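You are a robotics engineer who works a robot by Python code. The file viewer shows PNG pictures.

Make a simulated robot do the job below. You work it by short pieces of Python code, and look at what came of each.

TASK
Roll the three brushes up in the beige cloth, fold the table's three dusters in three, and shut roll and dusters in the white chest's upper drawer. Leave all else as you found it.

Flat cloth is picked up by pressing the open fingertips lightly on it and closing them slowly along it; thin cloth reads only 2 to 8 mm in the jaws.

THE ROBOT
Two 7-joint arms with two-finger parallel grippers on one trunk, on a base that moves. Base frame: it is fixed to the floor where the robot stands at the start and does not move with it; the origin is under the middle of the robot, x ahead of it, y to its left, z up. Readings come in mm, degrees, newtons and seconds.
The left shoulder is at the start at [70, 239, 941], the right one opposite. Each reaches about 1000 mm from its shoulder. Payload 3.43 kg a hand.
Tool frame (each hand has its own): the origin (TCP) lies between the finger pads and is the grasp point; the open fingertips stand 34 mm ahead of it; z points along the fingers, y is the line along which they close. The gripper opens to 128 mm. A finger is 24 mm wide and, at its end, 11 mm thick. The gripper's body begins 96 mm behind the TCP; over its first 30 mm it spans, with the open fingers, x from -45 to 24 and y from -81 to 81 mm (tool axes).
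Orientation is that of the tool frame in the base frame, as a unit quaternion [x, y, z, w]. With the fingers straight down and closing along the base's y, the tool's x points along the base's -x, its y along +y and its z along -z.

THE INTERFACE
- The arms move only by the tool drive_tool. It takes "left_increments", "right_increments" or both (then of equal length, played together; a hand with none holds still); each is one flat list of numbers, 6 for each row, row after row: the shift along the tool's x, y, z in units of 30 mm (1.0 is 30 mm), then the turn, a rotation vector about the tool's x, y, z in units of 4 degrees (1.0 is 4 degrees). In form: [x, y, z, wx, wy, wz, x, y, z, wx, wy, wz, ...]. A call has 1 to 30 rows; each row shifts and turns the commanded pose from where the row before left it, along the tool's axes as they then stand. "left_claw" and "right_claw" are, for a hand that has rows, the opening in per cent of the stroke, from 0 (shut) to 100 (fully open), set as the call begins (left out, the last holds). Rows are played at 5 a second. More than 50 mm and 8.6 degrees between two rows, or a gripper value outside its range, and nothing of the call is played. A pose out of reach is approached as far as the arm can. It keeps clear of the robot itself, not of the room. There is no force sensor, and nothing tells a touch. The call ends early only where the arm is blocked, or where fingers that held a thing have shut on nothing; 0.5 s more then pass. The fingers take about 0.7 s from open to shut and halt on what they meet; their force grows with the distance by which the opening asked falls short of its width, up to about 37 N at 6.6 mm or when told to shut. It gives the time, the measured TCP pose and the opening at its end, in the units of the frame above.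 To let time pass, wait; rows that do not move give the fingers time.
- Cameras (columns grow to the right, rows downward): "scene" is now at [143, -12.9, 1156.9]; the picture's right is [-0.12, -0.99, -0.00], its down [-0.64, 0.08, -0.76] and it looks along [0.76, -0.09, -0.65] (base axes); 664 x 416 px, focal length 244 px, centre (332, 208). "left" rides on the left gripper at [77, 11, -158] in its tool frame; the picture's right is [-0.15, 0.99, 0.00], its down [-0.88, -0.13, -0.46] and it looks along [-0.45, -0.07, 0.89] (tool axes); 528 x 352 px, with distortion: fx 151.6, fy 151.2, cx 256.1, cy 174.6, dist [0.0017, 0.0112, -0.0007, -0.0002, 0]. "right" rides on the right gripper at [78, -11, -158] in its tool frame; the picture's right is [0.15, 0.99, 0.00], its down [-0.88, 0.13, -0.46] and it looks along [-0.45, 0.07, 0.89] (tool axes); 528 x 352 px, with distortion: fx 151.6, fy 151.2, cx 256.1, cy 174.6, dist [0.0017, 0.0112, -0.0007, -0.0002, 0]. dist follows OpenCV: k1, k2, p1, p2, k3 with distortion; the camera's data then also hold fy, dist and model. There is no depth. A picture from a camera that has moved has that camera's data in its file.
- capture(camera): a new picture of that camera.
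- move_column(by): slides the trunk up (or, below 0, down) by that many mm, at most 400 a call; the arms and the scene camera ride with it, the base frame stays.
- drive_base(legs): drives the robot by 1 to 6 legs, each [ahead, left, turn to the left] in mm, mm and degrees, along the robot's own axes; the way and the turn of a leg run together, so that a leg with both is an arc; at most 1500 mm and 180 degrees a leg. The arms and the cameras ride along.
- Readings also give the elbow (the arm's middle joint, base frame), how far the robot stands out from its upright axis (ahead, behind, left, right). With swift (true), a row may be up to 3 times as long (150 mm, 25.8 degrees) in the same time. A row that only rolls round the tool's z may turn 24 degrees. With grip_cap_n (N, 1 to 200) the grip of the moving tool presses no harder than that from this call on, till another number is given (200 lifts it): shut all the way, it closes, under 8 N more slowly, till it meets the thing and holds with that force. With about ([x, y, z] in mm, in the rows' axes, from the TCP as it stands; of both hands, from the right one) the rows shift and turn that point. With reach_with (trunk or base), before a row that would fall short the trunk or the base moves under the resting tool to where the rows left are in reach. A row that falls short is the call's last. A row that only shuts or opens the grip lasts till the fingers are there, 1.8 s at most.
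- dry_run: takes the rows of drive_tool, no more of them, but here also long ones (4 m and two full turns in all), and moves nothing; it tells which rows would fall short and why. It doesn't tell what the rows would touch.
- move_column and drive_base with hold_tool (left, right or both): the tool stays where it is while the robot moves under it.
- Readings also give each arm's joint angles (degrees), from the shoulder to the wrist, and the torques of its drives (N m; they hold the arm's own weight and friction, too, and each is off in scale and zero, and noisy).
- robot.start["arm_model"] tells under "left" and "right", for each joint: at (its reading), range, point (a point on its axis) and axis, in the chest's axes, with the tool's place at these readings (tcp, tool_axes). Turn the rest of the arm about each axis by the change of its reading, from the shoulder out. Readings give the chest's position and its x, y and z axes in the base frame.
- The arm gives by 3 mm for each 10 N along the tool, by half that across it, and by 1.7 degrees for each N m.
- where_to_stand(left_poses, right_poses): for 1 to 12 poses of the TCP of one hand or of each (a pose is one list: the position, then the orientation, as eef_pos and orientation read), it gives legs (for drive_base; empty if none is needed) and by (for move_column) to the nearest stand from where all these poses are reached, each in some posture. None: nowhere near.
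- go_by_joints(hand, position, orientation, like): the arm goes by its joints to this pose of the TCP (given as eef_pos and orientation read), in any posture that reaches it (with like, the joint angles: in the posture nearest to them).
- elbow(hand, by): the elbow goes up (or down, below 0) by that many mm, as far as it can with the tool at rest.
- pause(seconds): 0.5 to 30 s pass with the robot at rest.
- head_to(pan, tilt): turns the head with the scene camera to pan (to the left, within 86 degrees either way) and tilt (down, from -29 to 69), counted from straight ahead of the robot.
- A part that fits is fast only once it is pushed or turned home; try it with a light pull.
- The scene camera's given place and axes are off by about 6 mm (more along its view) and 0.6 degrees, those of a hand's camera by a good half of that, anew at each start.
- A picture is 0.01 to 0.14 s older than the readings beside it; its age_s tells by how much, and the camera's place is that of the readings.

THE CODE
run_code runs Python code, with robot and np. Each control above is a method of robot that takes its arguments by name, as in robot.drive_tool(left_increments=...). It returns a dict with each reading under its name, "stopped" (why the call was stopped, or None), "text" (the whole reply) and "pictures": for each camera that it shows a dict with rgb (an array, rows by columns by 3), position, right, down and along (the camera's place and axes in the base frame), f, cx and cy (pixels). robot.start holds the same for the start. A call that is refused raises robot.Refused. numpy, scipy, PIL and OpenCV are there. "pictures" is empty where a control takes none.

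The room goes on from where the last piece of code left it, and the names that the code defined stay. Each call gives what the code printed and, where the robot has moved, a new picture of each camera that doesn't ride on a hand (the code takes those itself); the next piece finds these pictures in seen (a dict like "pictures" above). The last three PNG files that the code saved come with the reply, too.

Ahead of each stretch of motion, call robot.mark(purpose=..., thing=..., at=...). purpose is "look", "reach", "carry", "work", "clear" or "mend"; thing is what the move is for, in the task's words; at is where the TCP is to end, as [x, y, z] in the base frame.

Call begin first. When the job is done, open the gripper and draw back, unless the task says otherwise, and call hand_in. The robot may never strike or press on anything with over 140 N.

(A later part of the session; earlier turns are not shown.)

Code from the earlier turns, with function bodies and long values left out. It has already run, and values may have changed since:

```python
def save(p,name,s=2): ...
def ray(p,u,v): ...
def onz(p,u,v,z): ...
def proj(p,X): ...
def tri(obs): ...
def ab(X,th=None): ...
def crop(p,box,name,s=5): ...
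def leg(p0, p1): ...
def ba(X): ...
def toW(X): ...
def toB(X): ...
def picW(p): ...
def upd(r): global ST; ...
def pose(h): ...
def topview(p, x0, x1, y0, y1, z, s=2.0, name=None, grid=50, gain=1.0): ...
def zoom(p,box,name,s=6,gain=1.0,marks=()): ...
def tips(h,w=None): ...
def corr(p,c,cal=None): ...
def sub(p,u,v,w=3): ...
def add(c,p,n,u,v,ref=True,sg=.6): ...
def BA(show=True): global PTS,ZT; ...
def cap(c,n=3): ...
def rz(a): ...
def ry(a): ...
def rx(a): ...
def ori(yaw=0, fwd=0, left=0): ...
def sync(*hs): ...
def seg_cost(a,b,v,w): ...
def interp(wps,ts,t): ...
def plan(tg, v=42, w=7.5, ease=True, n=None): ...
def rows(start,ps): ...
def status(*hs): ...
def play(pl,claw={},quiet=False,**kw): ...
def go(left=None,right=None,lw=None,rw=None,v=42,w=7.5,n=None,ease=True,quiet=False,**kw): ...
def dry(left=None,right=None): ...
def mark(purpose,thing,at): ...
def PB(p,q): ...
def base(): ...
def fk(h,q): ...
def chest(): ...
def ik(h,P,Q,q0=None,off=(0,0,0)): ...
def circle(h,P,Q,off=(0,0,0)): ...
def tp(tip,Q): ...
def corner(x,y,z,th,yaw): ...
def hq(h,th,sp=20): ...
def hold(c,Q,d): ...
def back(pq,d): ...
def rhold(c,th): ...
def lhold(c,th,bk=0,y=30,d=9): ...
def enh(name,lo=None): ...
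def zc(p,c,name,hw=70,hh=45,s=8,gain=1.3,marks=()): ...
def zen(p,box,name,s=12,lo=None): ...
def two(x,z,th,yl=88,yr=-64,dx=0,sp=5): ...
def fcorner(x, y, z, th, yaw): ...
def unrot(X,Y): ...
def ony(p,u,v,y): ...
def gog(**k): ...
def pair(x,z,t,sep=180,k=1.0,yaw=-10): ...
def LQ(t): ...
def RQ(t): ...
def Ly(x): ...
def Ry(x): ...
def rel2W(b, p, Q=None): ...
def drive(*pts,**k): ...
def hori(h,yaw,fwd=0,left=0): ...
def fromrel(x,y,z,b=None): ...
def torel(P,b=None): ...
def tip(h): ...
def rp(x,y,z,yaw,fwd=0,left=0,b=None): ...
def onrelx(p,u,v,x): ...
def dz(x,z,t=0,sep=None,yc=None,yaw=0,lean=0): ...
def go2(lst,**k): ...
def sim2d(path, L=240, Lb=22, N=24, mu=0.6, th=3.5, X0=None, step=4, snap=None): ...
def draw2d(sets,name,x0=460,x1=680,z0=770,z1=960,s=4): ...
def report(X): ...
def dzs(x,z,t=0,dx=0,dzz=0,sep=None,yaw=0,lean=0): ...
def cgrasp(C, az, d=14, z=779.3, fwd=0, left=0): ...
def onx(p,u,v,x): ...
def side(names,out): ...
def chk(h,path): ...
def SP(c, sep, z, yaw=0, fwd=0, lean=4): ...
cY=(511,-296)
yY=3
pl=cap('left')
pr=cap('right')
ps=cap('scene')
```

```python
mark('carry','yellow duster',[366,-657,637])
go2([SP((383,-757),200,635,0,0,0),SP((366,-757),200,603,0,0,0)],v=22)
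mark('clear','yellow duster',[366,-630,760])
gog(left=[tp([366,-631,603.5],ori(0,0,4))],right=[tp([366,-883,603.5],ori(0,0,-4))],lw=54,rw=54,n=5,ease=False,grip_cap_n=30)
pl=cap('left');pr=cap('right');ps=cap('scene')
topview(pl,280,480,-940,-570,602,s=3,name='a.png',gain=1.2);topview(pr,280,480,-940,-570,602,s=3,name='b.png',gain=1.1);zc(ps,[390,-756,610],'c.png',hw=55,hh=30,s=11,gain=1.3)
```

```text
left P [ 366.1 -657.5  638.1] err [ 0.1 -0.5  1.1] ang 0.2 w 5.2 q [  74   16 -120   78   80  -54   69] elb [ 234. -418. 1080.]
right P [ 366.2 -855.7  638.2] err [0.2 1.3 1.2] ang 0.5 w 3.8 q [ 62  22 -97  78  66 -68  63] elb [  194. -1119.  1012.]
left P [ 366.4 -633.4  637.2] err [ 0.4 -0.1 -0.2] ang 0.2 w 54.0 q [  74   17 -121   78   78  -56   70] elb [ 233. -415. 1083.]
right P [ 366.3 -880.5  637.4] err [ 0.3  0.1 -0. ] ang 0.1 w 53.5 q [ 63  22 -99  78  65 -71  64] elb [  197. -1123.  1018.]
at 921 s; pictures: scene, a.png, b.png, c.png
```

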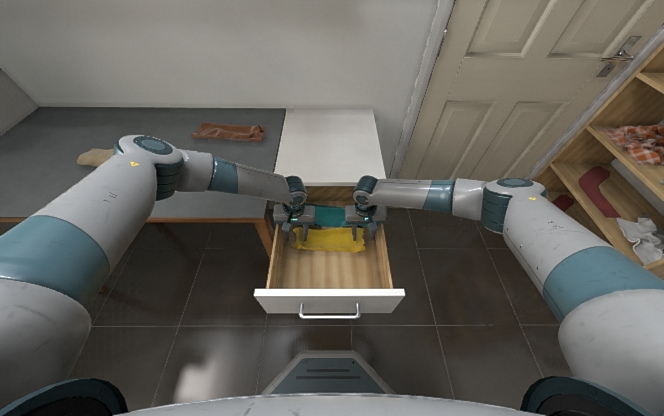

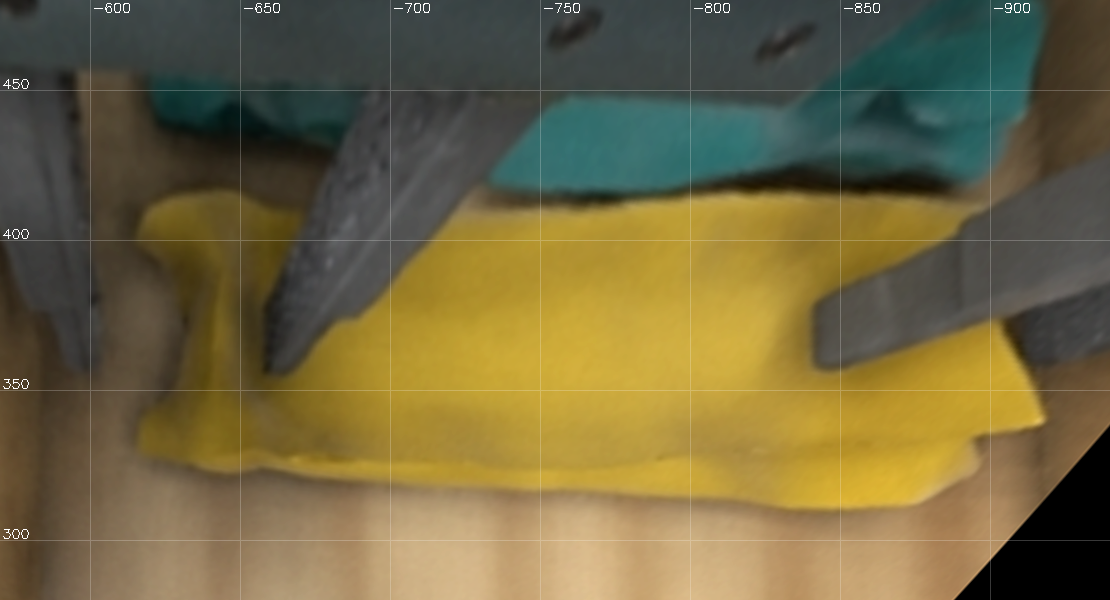

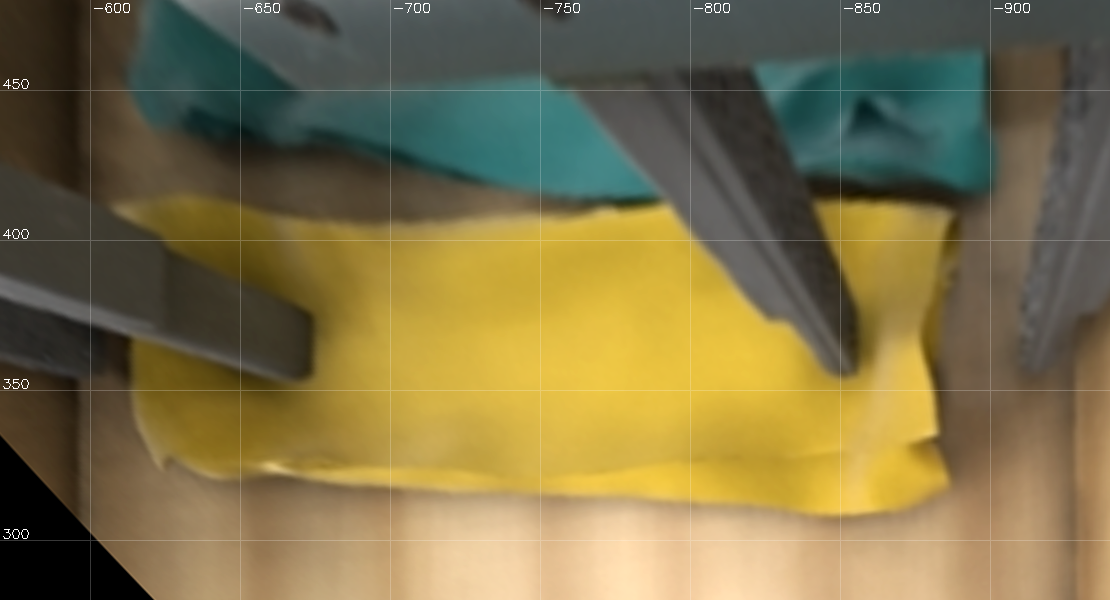

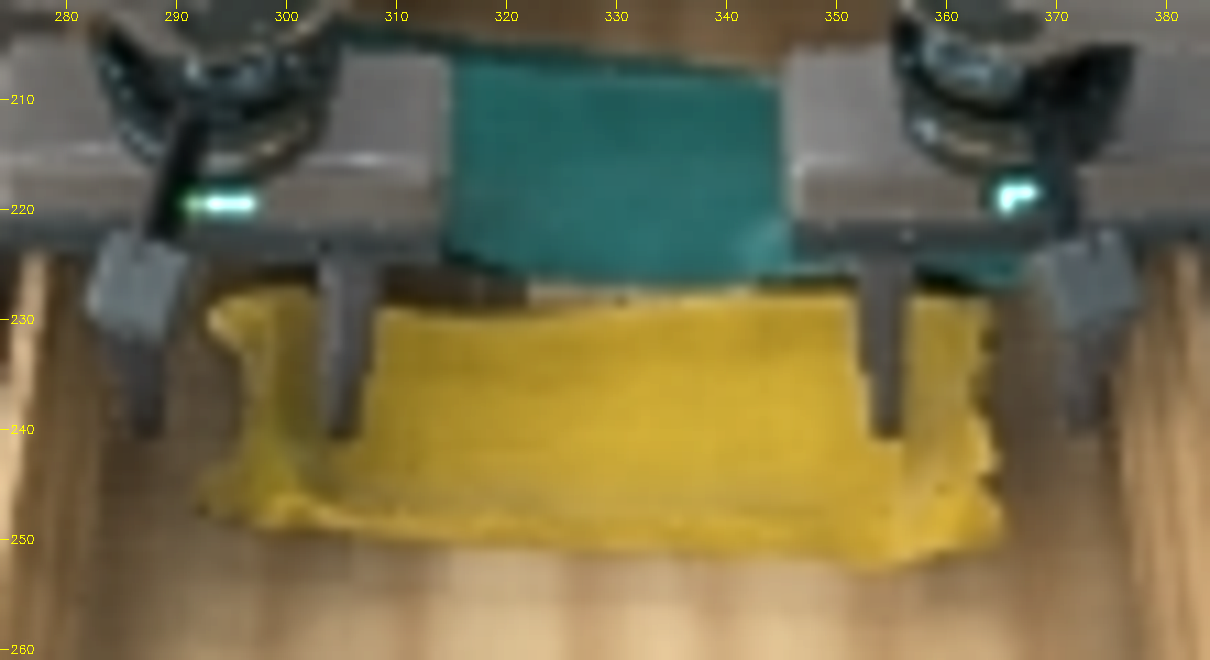

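```python
mark('work','yellow duster',[366,-620,642])
gog(left=[tp([366,-613,608.5],ori(0,0,12))],right=[tp([366,-900,608.5],ori(0,0,-12))],lw=26,rw=26,n=5,ease=False,grip_cap_n=10)
pl=cap('left');pr=cap('right');ps=cap('scene')
topview(pl,280,480,-940,-570,602,s=3,name='a.png',gain=1.2);topview(pr,280,480,-940,-570,602,s=3,name='b.png',gain=1.1);zc(ps,[390,-756,610],'c.png',hw=55,hh=30,s=11,gain=1.3)
```

```text
left P [ 366.5 -620.7  642.1] err [ 0.5 -0.7  0.3] ang 0.3 w 27.9 q [  76   14 -124   76   78  -62   72] elb [ 241. -438. 1091.]
right P [ 366.1 -892.6  641.5] err [ 0.1  0.3 -0.3] ang 0.1 w 26.8 q [  64   19 -102   77   63  -77   67] elb [  206. -1104.  1023.]
at 923 s; pictures: scene, a.png, b.png, c.png
```

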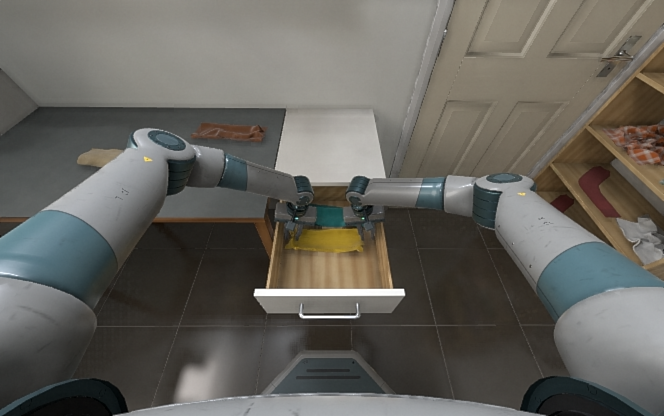

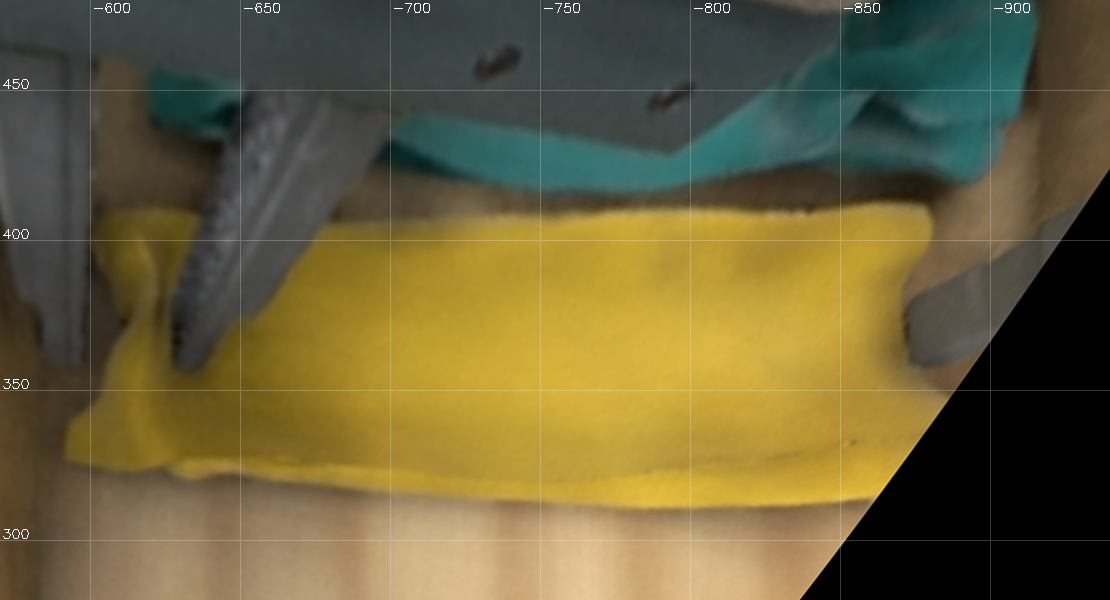

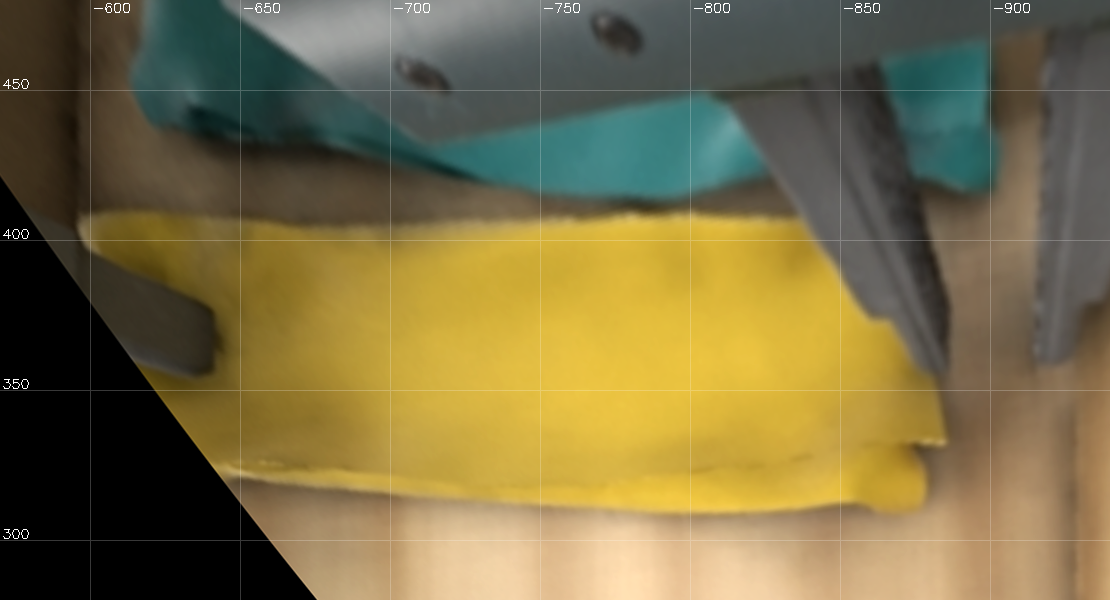

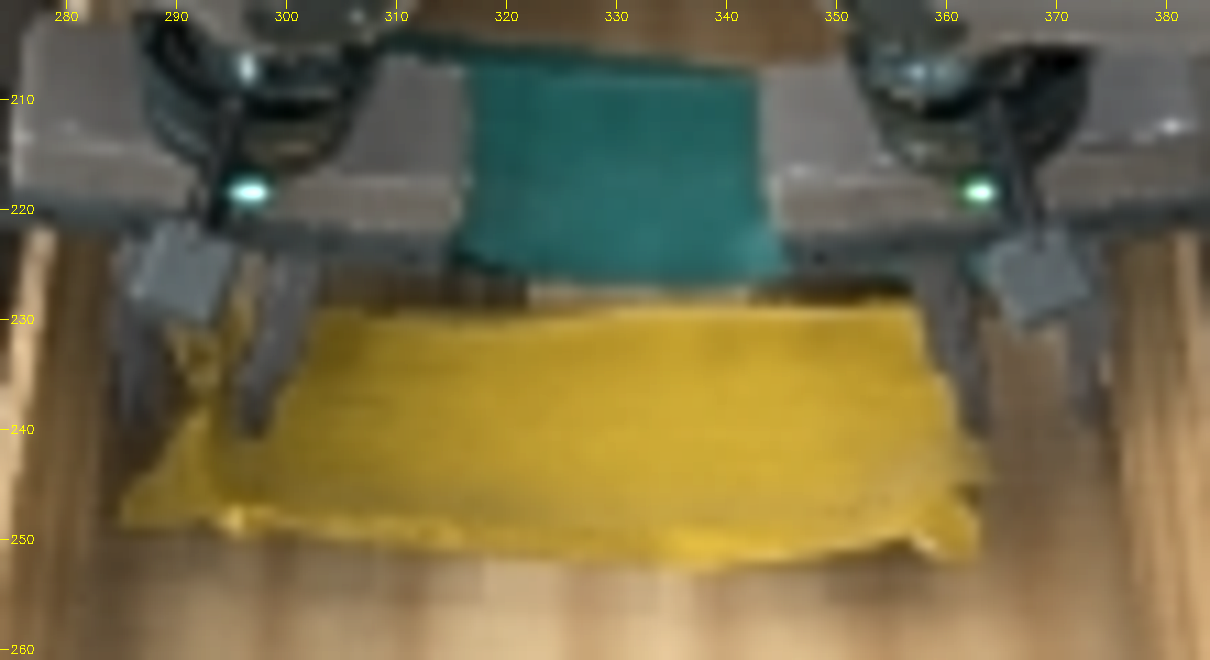

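```python
mark('clear','yellow duster',[400,-640,860])
go(left=[tp([366,-615,635],ori(0,0,12)),tp([345,-640,730],ori(0,0,2))],right=[tp([366,-898,635],ori(0,0,-12)),tp([345,-875,730],ori(0,0,-2))],v=36,quiet=True)
pl=cap('left');pr=cap('right');ps=cap('scene')
topview(pl,280,560,-940,-570,602,s=3,name='a.png',gain=1.2);topview(pr,280,560,-940,-570,602,s=3,name='b.png',gain=1.1);zc(ps,[410,-756,610],'c.png',hw=55,hh=30,s=11,gain=1.3)
```

```text
at 924 s; pictures: scene, a.png, b.png, c.png
```

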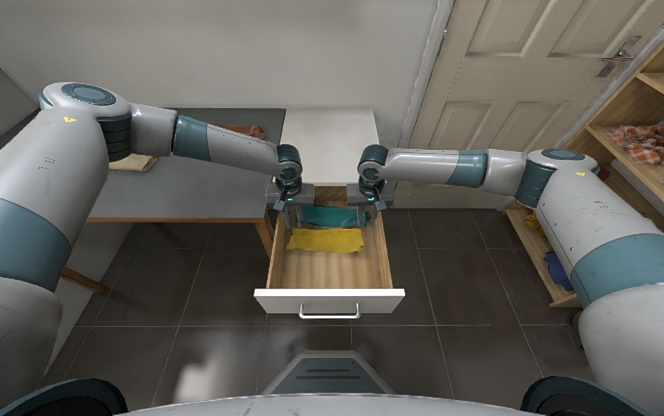

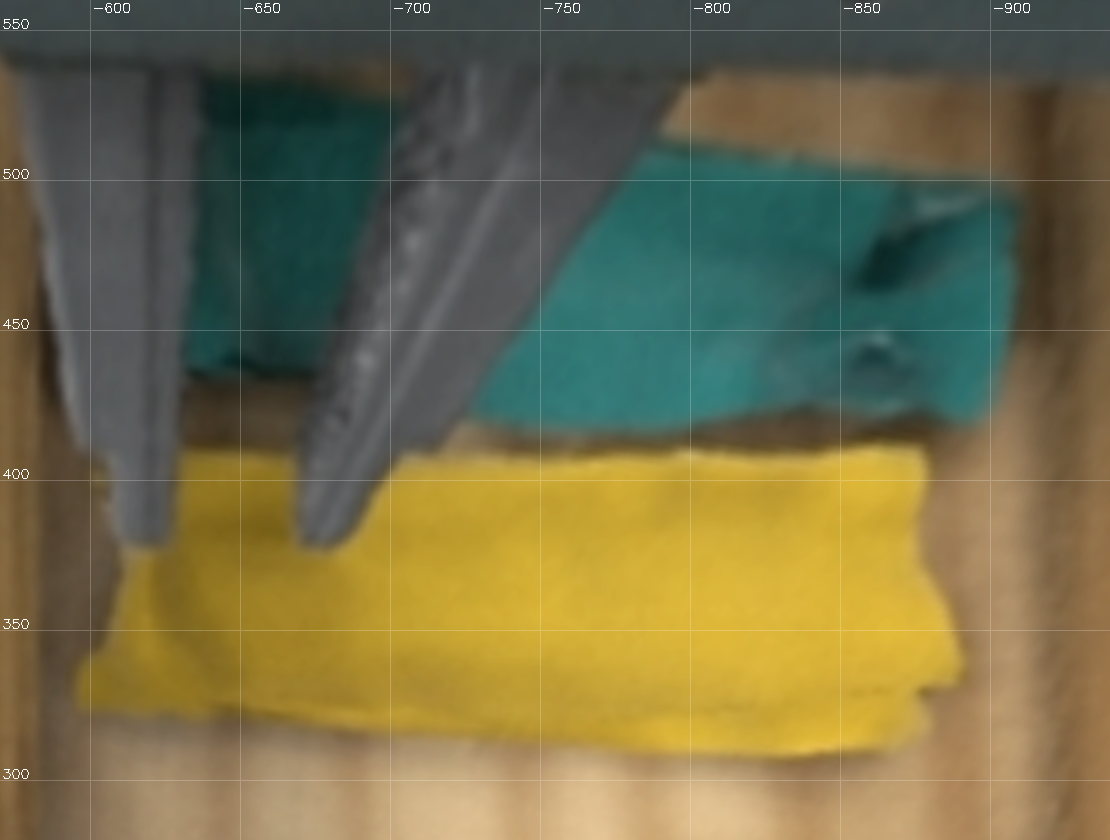

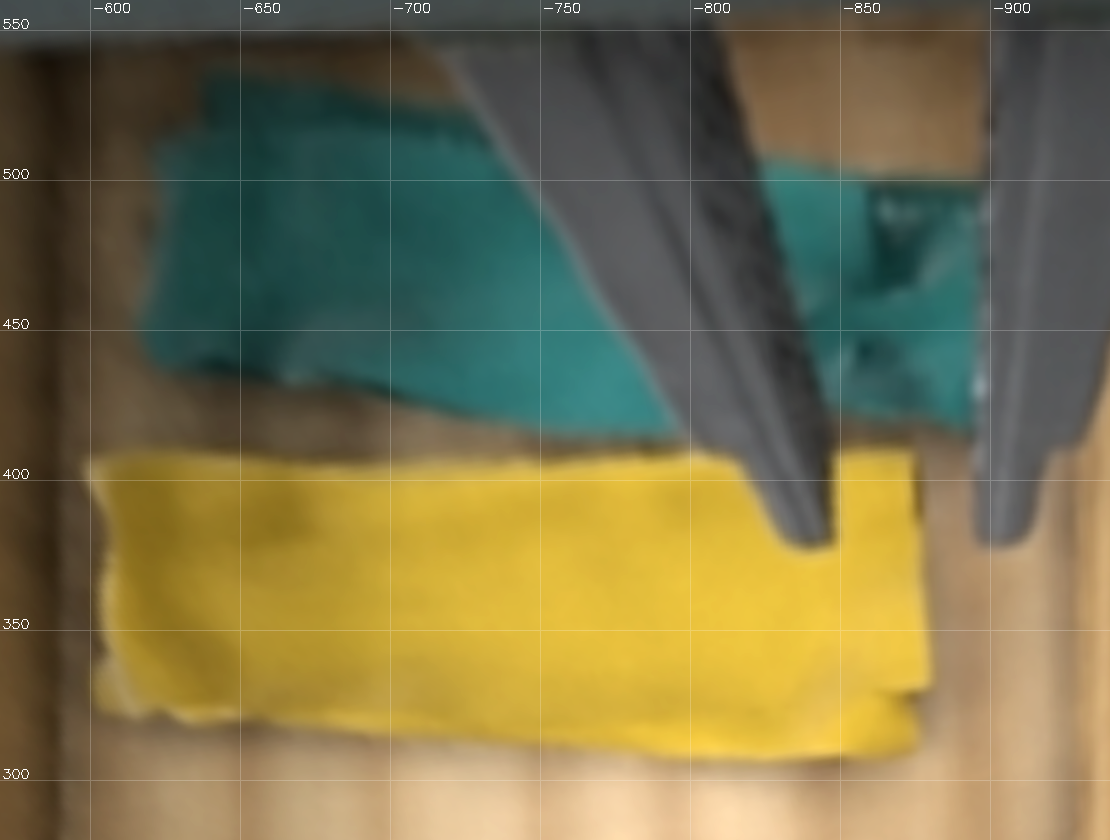

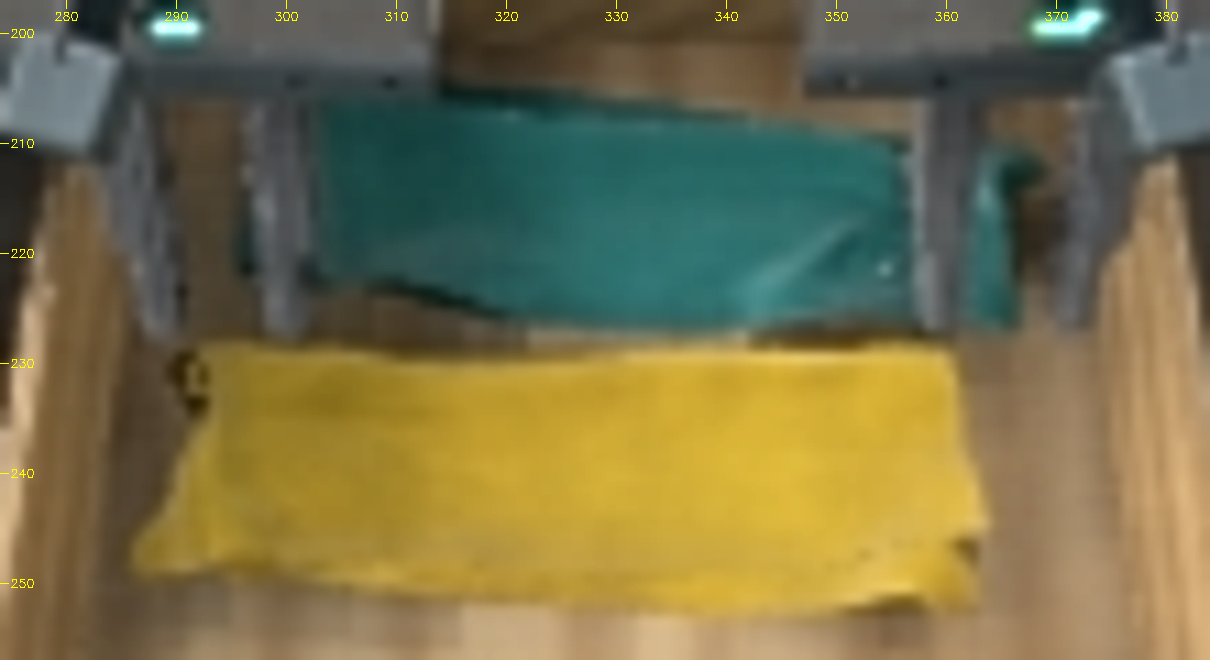

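```python
mark('reach','brush roll',[590,140,910])
pL=[rp(600,125,815,-25,0,0),rp(690,140,875,-82,0,0)];pR=[rp(600,-125,815,35,0,0),rp(690,-140,875,98,0,0)]
dry(left=pL,right=pR)
go(left=pL,right=pR,lw=64,rw=64,grip_cap_n=200)
drive([-130,15,0])
pl=cap('left');pr=cap('right');ps=cap('scene');status()
topview(pl,490,690,-140,190,795,s=3.5,name='a.png',gain=1.2);topview(pr,490,690,-140,190,795,s=3.5,name='b.png',gain=1.1);topview(ps,490,690,-140,190,795,s=3.5,name='c.png',gain=1.3);
```

```text
every row is in reach
left P [ 451.8 -613.   908.9] err [-0.6 -0.5 -0.1] ang 0.3 w 63.8 q [  96   25 -110   83   98  -73  -26] elb [ 237. -363. 1242.]
right P [ 452.  -891.   909.4] err [-0.4  1.5  0.4] ang 0.1 w 63.9 q [ 86  26 -94  82  87 -84 -42] elb [  234. -1152.  1184.]
base [-129.    22.3    0.1] None
left P [557.5 165.3 909. ] err [0. 0. 0.] ang 0.0 w 63.8 q [  96   24 -110   83   98  -73  -26] elb [ 342.  416. 1242.]
right P [ 558.4 -113.6  909.2] err [0. 0. 0.] ang 0.0 w 63.9 q [ 86  26 -94  82  87 -84 -42] elb [ 341. -374. 1184.]
at 932 s; pictures: scene, a.png, b.png, c.png
```

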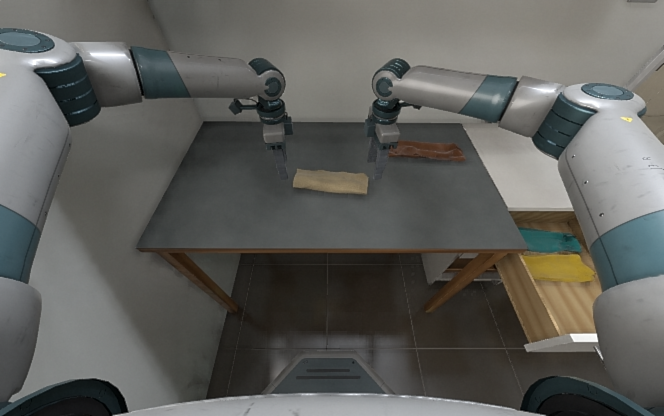

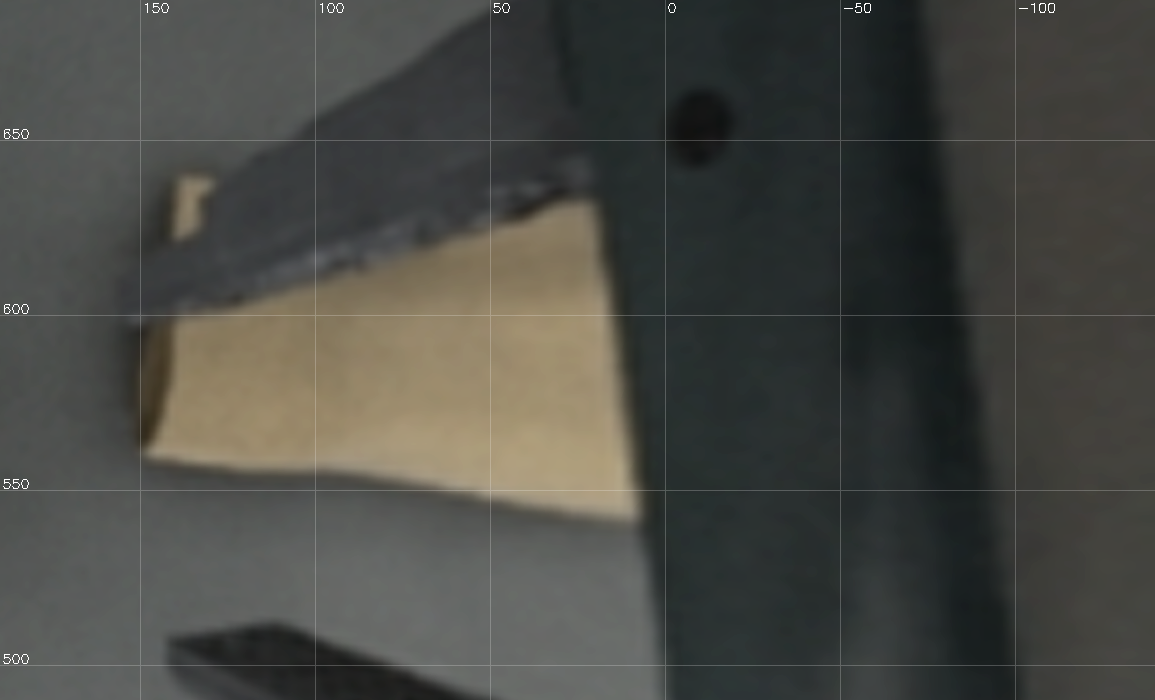

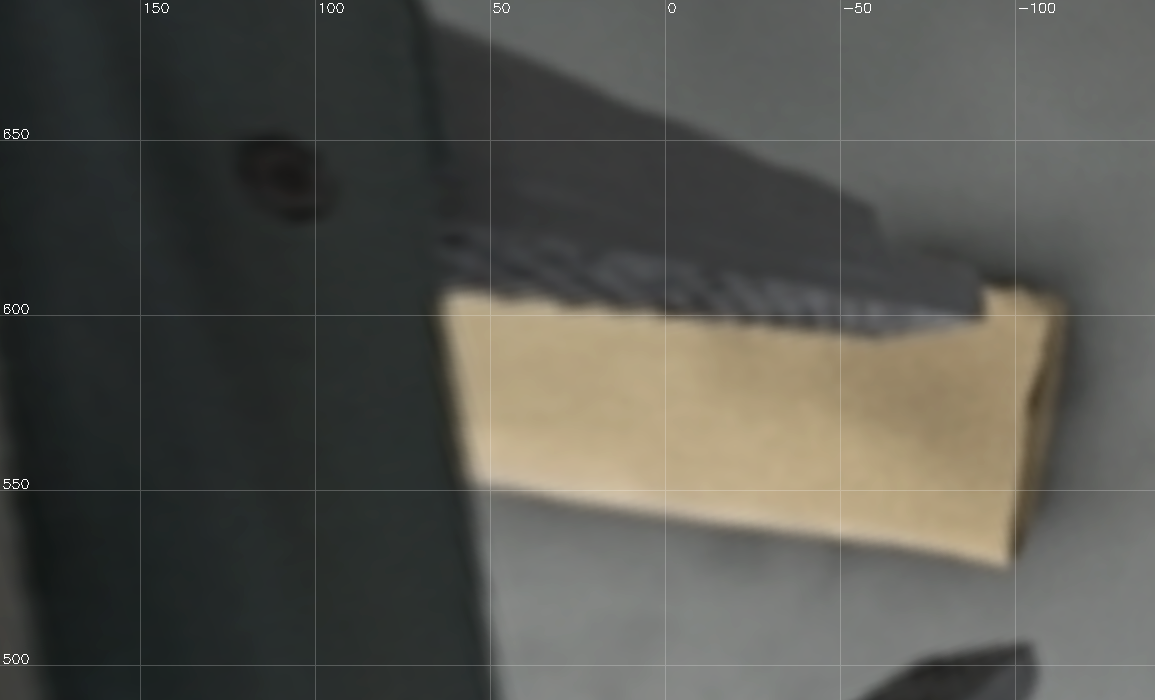

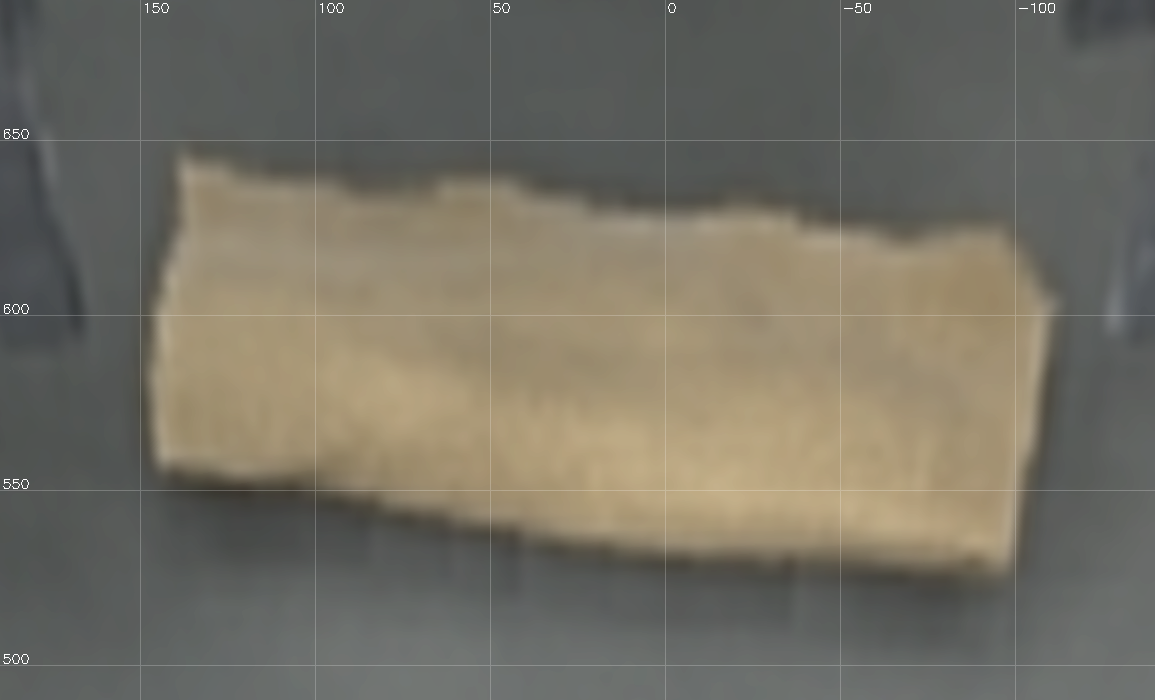

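```python
zc(pl,[595,130,790],'a.png',hw=45,hh=32,s=12,gain=1.5);zc(pr,[570,-95,790],'b.png',hw=45,hh=32,s=12,gain=1.3);zc(ps,[585,18,790],'c.png',hw=48,hh=22,s=13,gain=1.5)
```

```text
at 932 s; pictures: a.png, b.png, c.png
```

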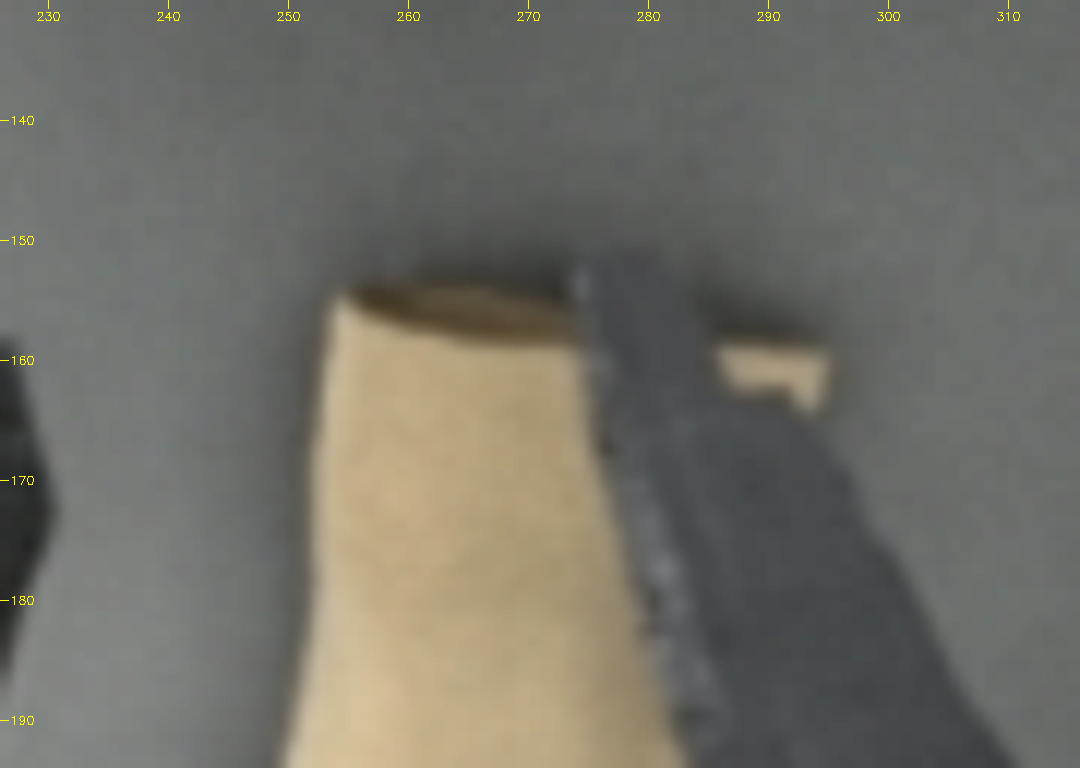

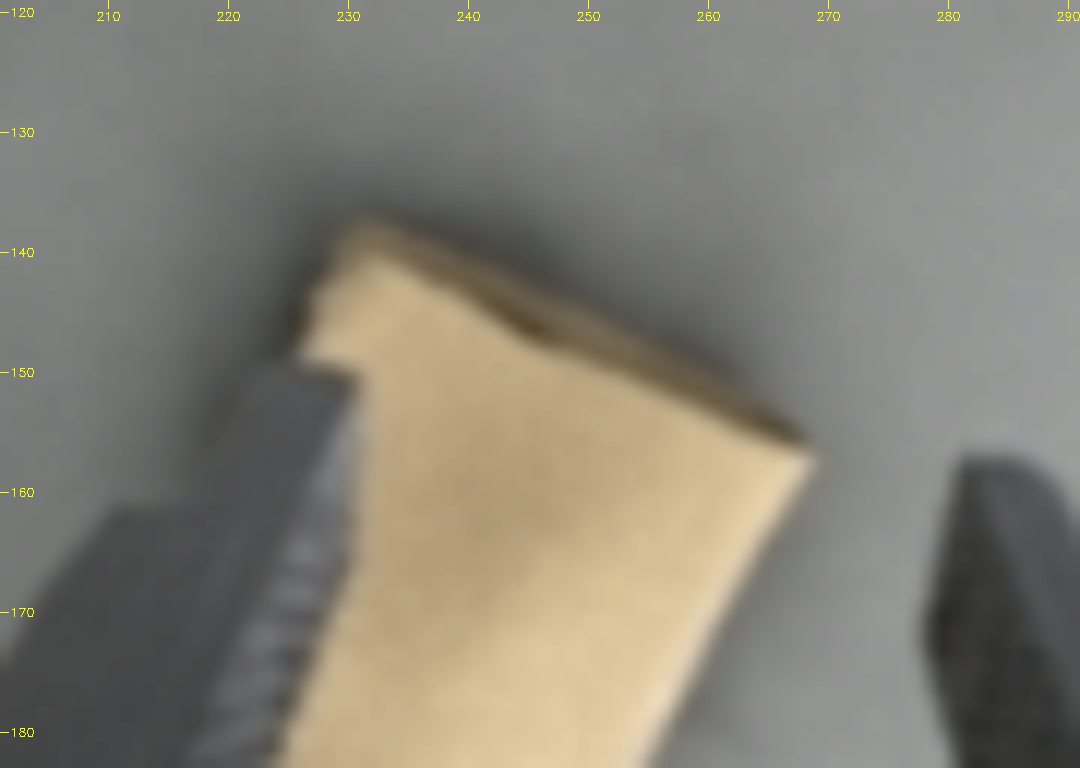

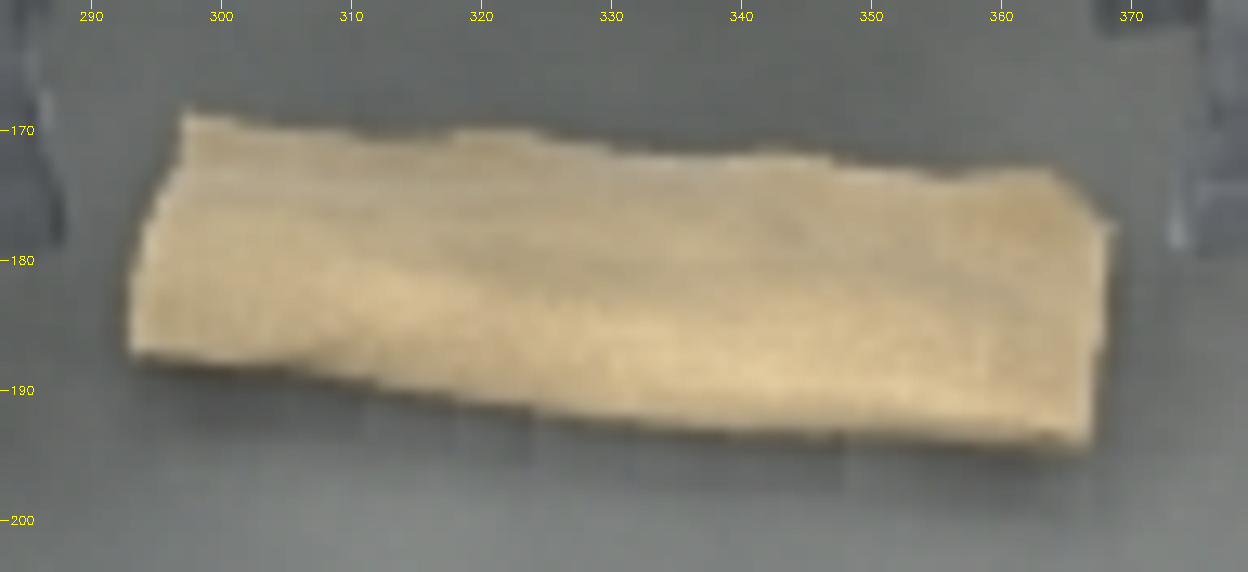

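```python
def RP(c,sep,z,yaw=0,fwd=0,lean=0,dzr=0):
    u=rz(yaw).apply([0,1,0]);C=np.array([c[0],c[1],z],float)
    return tp(C+u*sep/2,rz(yaw)*ori(-90,fwd,-lean)),tp(C-u*sep/2+[0,0,dzr],rz(yaw)*ori(90,fwd,lean))
cR=(582.5,18.3);yR=-8;sR=221
dry(left=[RP(cR,sR,780,yR)[0]],right=[RP(cR,sR,780,yR)[1]])
mark('reach','brush roll',[598,128,814])
go2([RP(cR,sR+4,822,yR)],lw=94,rw=94,v=30)
pl=cap('left');pr=cap('right')
zc(pl,[595,120,790],'a.png',hw=60,hh=40,s=9,gain=1.5,marks=[[598+.99*t,127.7-.139*t+k,781] for t in(-47,47) for k in(-12,12)]);zc(pr,[570,-85,790],'b.png',hw=60,hh=40,s=9,gain=1.3,marks=[[567.2+.99*t,-91.1-.139*t+k,781] for t in(-47,47) for k in(-12,12)])
```

```text
every row is in reach
left P [598.5 129.9 856.3] err [0.3 0.2 0.3] ang 0.2 w 93.8 q [  89   16 -109   67   97  -72  -48] elb [ 361.  355. 1195.]
right P [566.8 -93.1 856.3] err [-0.1  0.1  0.3] ang 0.1 w 93.9 q [ 82  23 -94  78  84 -81 -26] elb [ 346. -349. 1150.]
at 934 s; pictures: scene, a.png, b.png
```

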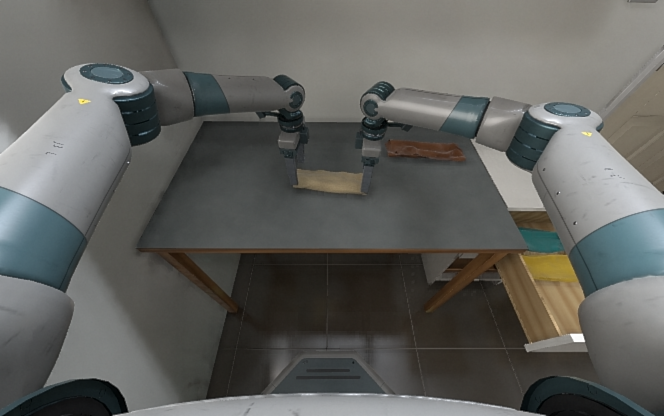

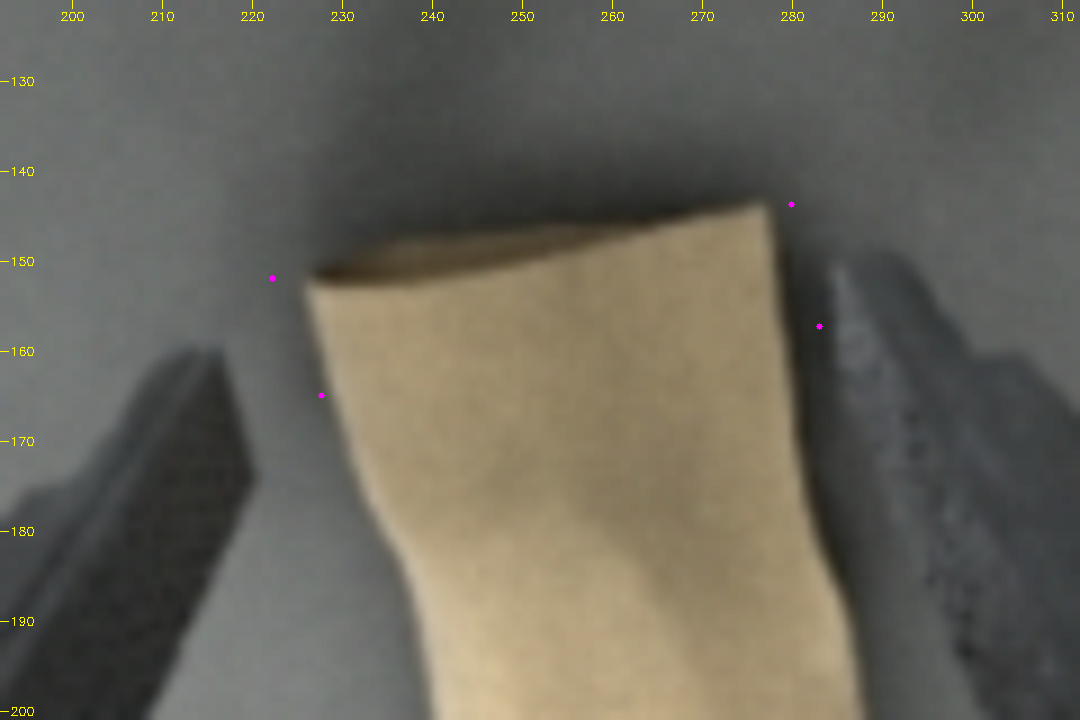

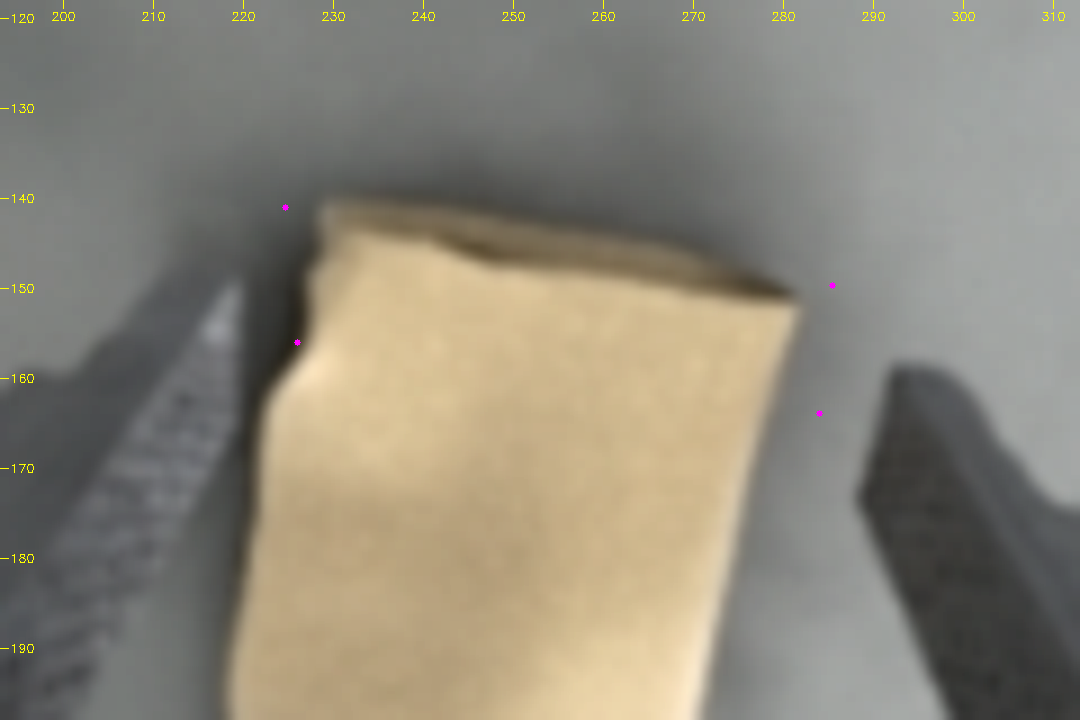

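```python
cR=(583,17.8);yR=-7.7;sR=219
go2([RP(cR,sR,779.8,yR,dzr=-.8)],n=6)
mark('work','brush roll',[598,126,814])
gog(left=[RP(cR,sR,779.8,yR,dzr=-.8)[0]],right=[RP(cR,sR,779.8,yR,dzr=-.8)[1]],lw=48,rw=48,n=8,ease=False,grip_cap_n=10)
pl=cap('left');pr=cap('right');ps=cap('scene')
zc(pl,[595,110,790],'a.png',hw=55,hh=40,s=6,gain=1.5);zc(pr,[570,-75,790],'b.png',hw=55,hh=40,s=6,gain=1.3);side(['a.png','b.png'],'ab.png');zc(ps,[585,18,790],'c.png',hw=48,hh=22,s=13,gain=1.5)
```

```text
left P [597.9 126.8 814.5] err [0.2 0.4 0.7] ang 0.3 w 93.8 q [  86   15 -110   64   96  -69  -49] elb [ 361.  345. 1171.]
right P [567.8 -90.5 813.7] err [-0.5  0.2  0.7] ang 0.2 w 93.9 q [ 78  21 -95  74  81 -78 -28] elb [ 345. -340. 1125.]
left P [598.  126.3 814.5] err [0.4 0.  0.7] ang 0.3 w 46.0 q [  86   15 -110   64   95  -69  -49] elb [ 362.  344. 1170.]
right P [568.4 -91.1 813.7] err [ 0.  -0.4  0.7] ang 0.3 w 46.4 q [ 79  21 -96  74  83 -78 -28] elb [ 346. -338. 1129.]
at 941 s; pictures: scene, ab.png, c.png
```

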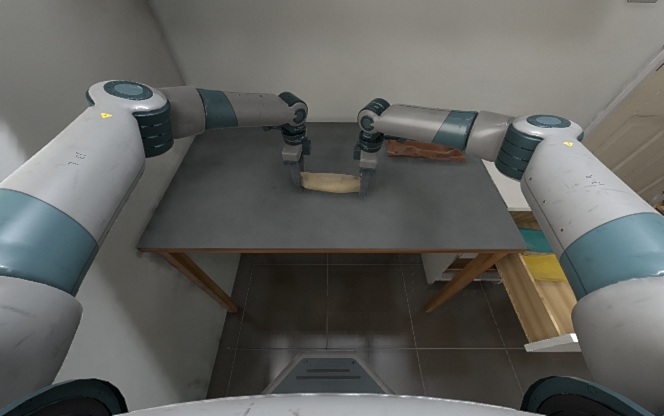

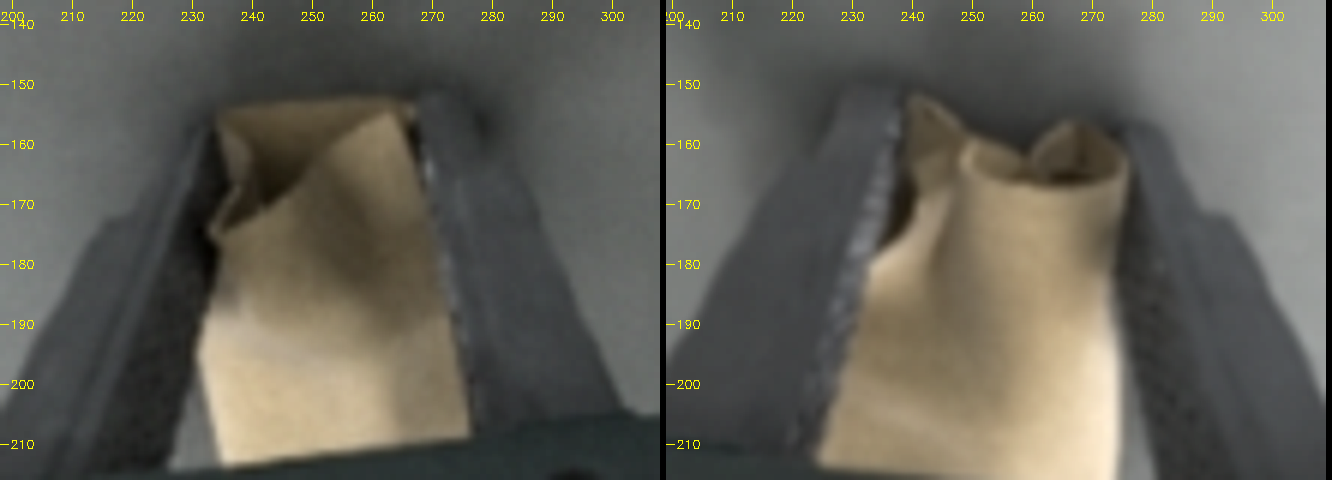

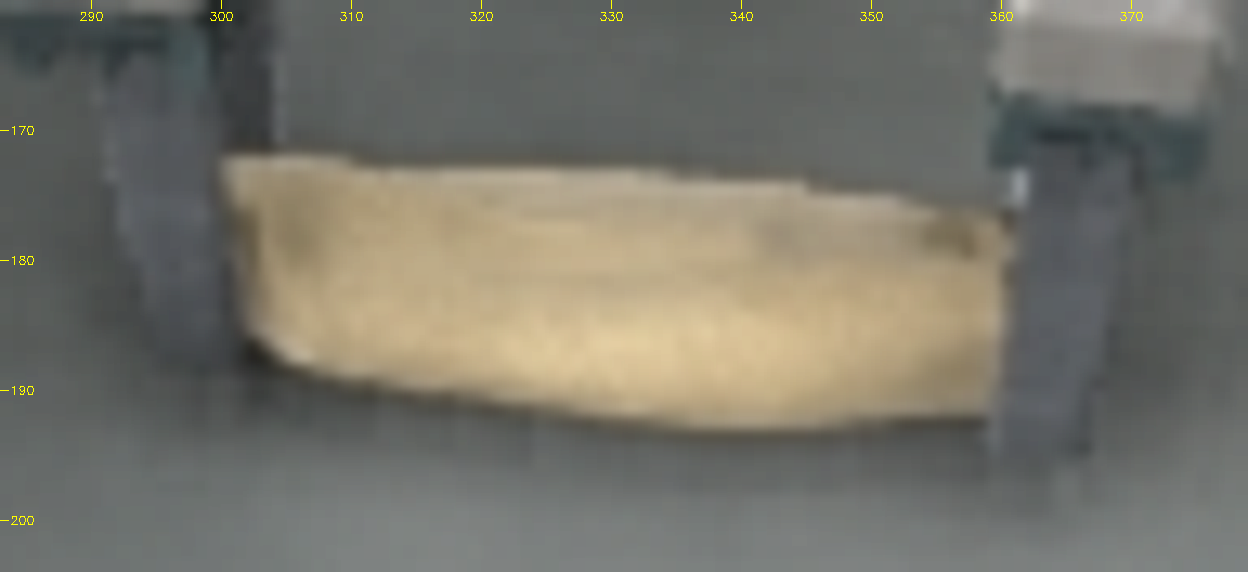

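```python
gog(left=[RP(cR,sR-3,780.8,yR,dzr=-.8)[0]],right=[RP(cR,sR-3,780.8,yR,dzr=-.8)[1]],lw=0,rw=0,n=10,ease=False,grip_cap_n=10)
pl=cap('left');pr=cap('right');ps=cap('scene')
zc(pl,[595,110,790],'a.png',hw=55,hh=40,s=6,gain=1.5);zc(pr,[570,-75,790],'b.png',hw=55,hh=40,s=6,gain=1.3);side(['a.png','b.png'],'ab.png');zc(ps,[585,18,790],'c.png',hw=48,hh=22,s=13,gain=1.5)
```

```text
left P [598.2 127.3 814.8] err [0.7 2.4 0. ] ang 0.4 w 15.3 q [  86   15 -110   64   95  -70  -48] elb [ 361.  343. 1170.]
right P [568.6 -90.5 814.2] err [ 0.1 -1.3  0.2] ang 0.6 w 15.4 q [ 79  21 -96  74  82 -78 -28] elb [ 347. -336. 1129.]
at 945 s; pictures: scene, ab.png, c.png
```

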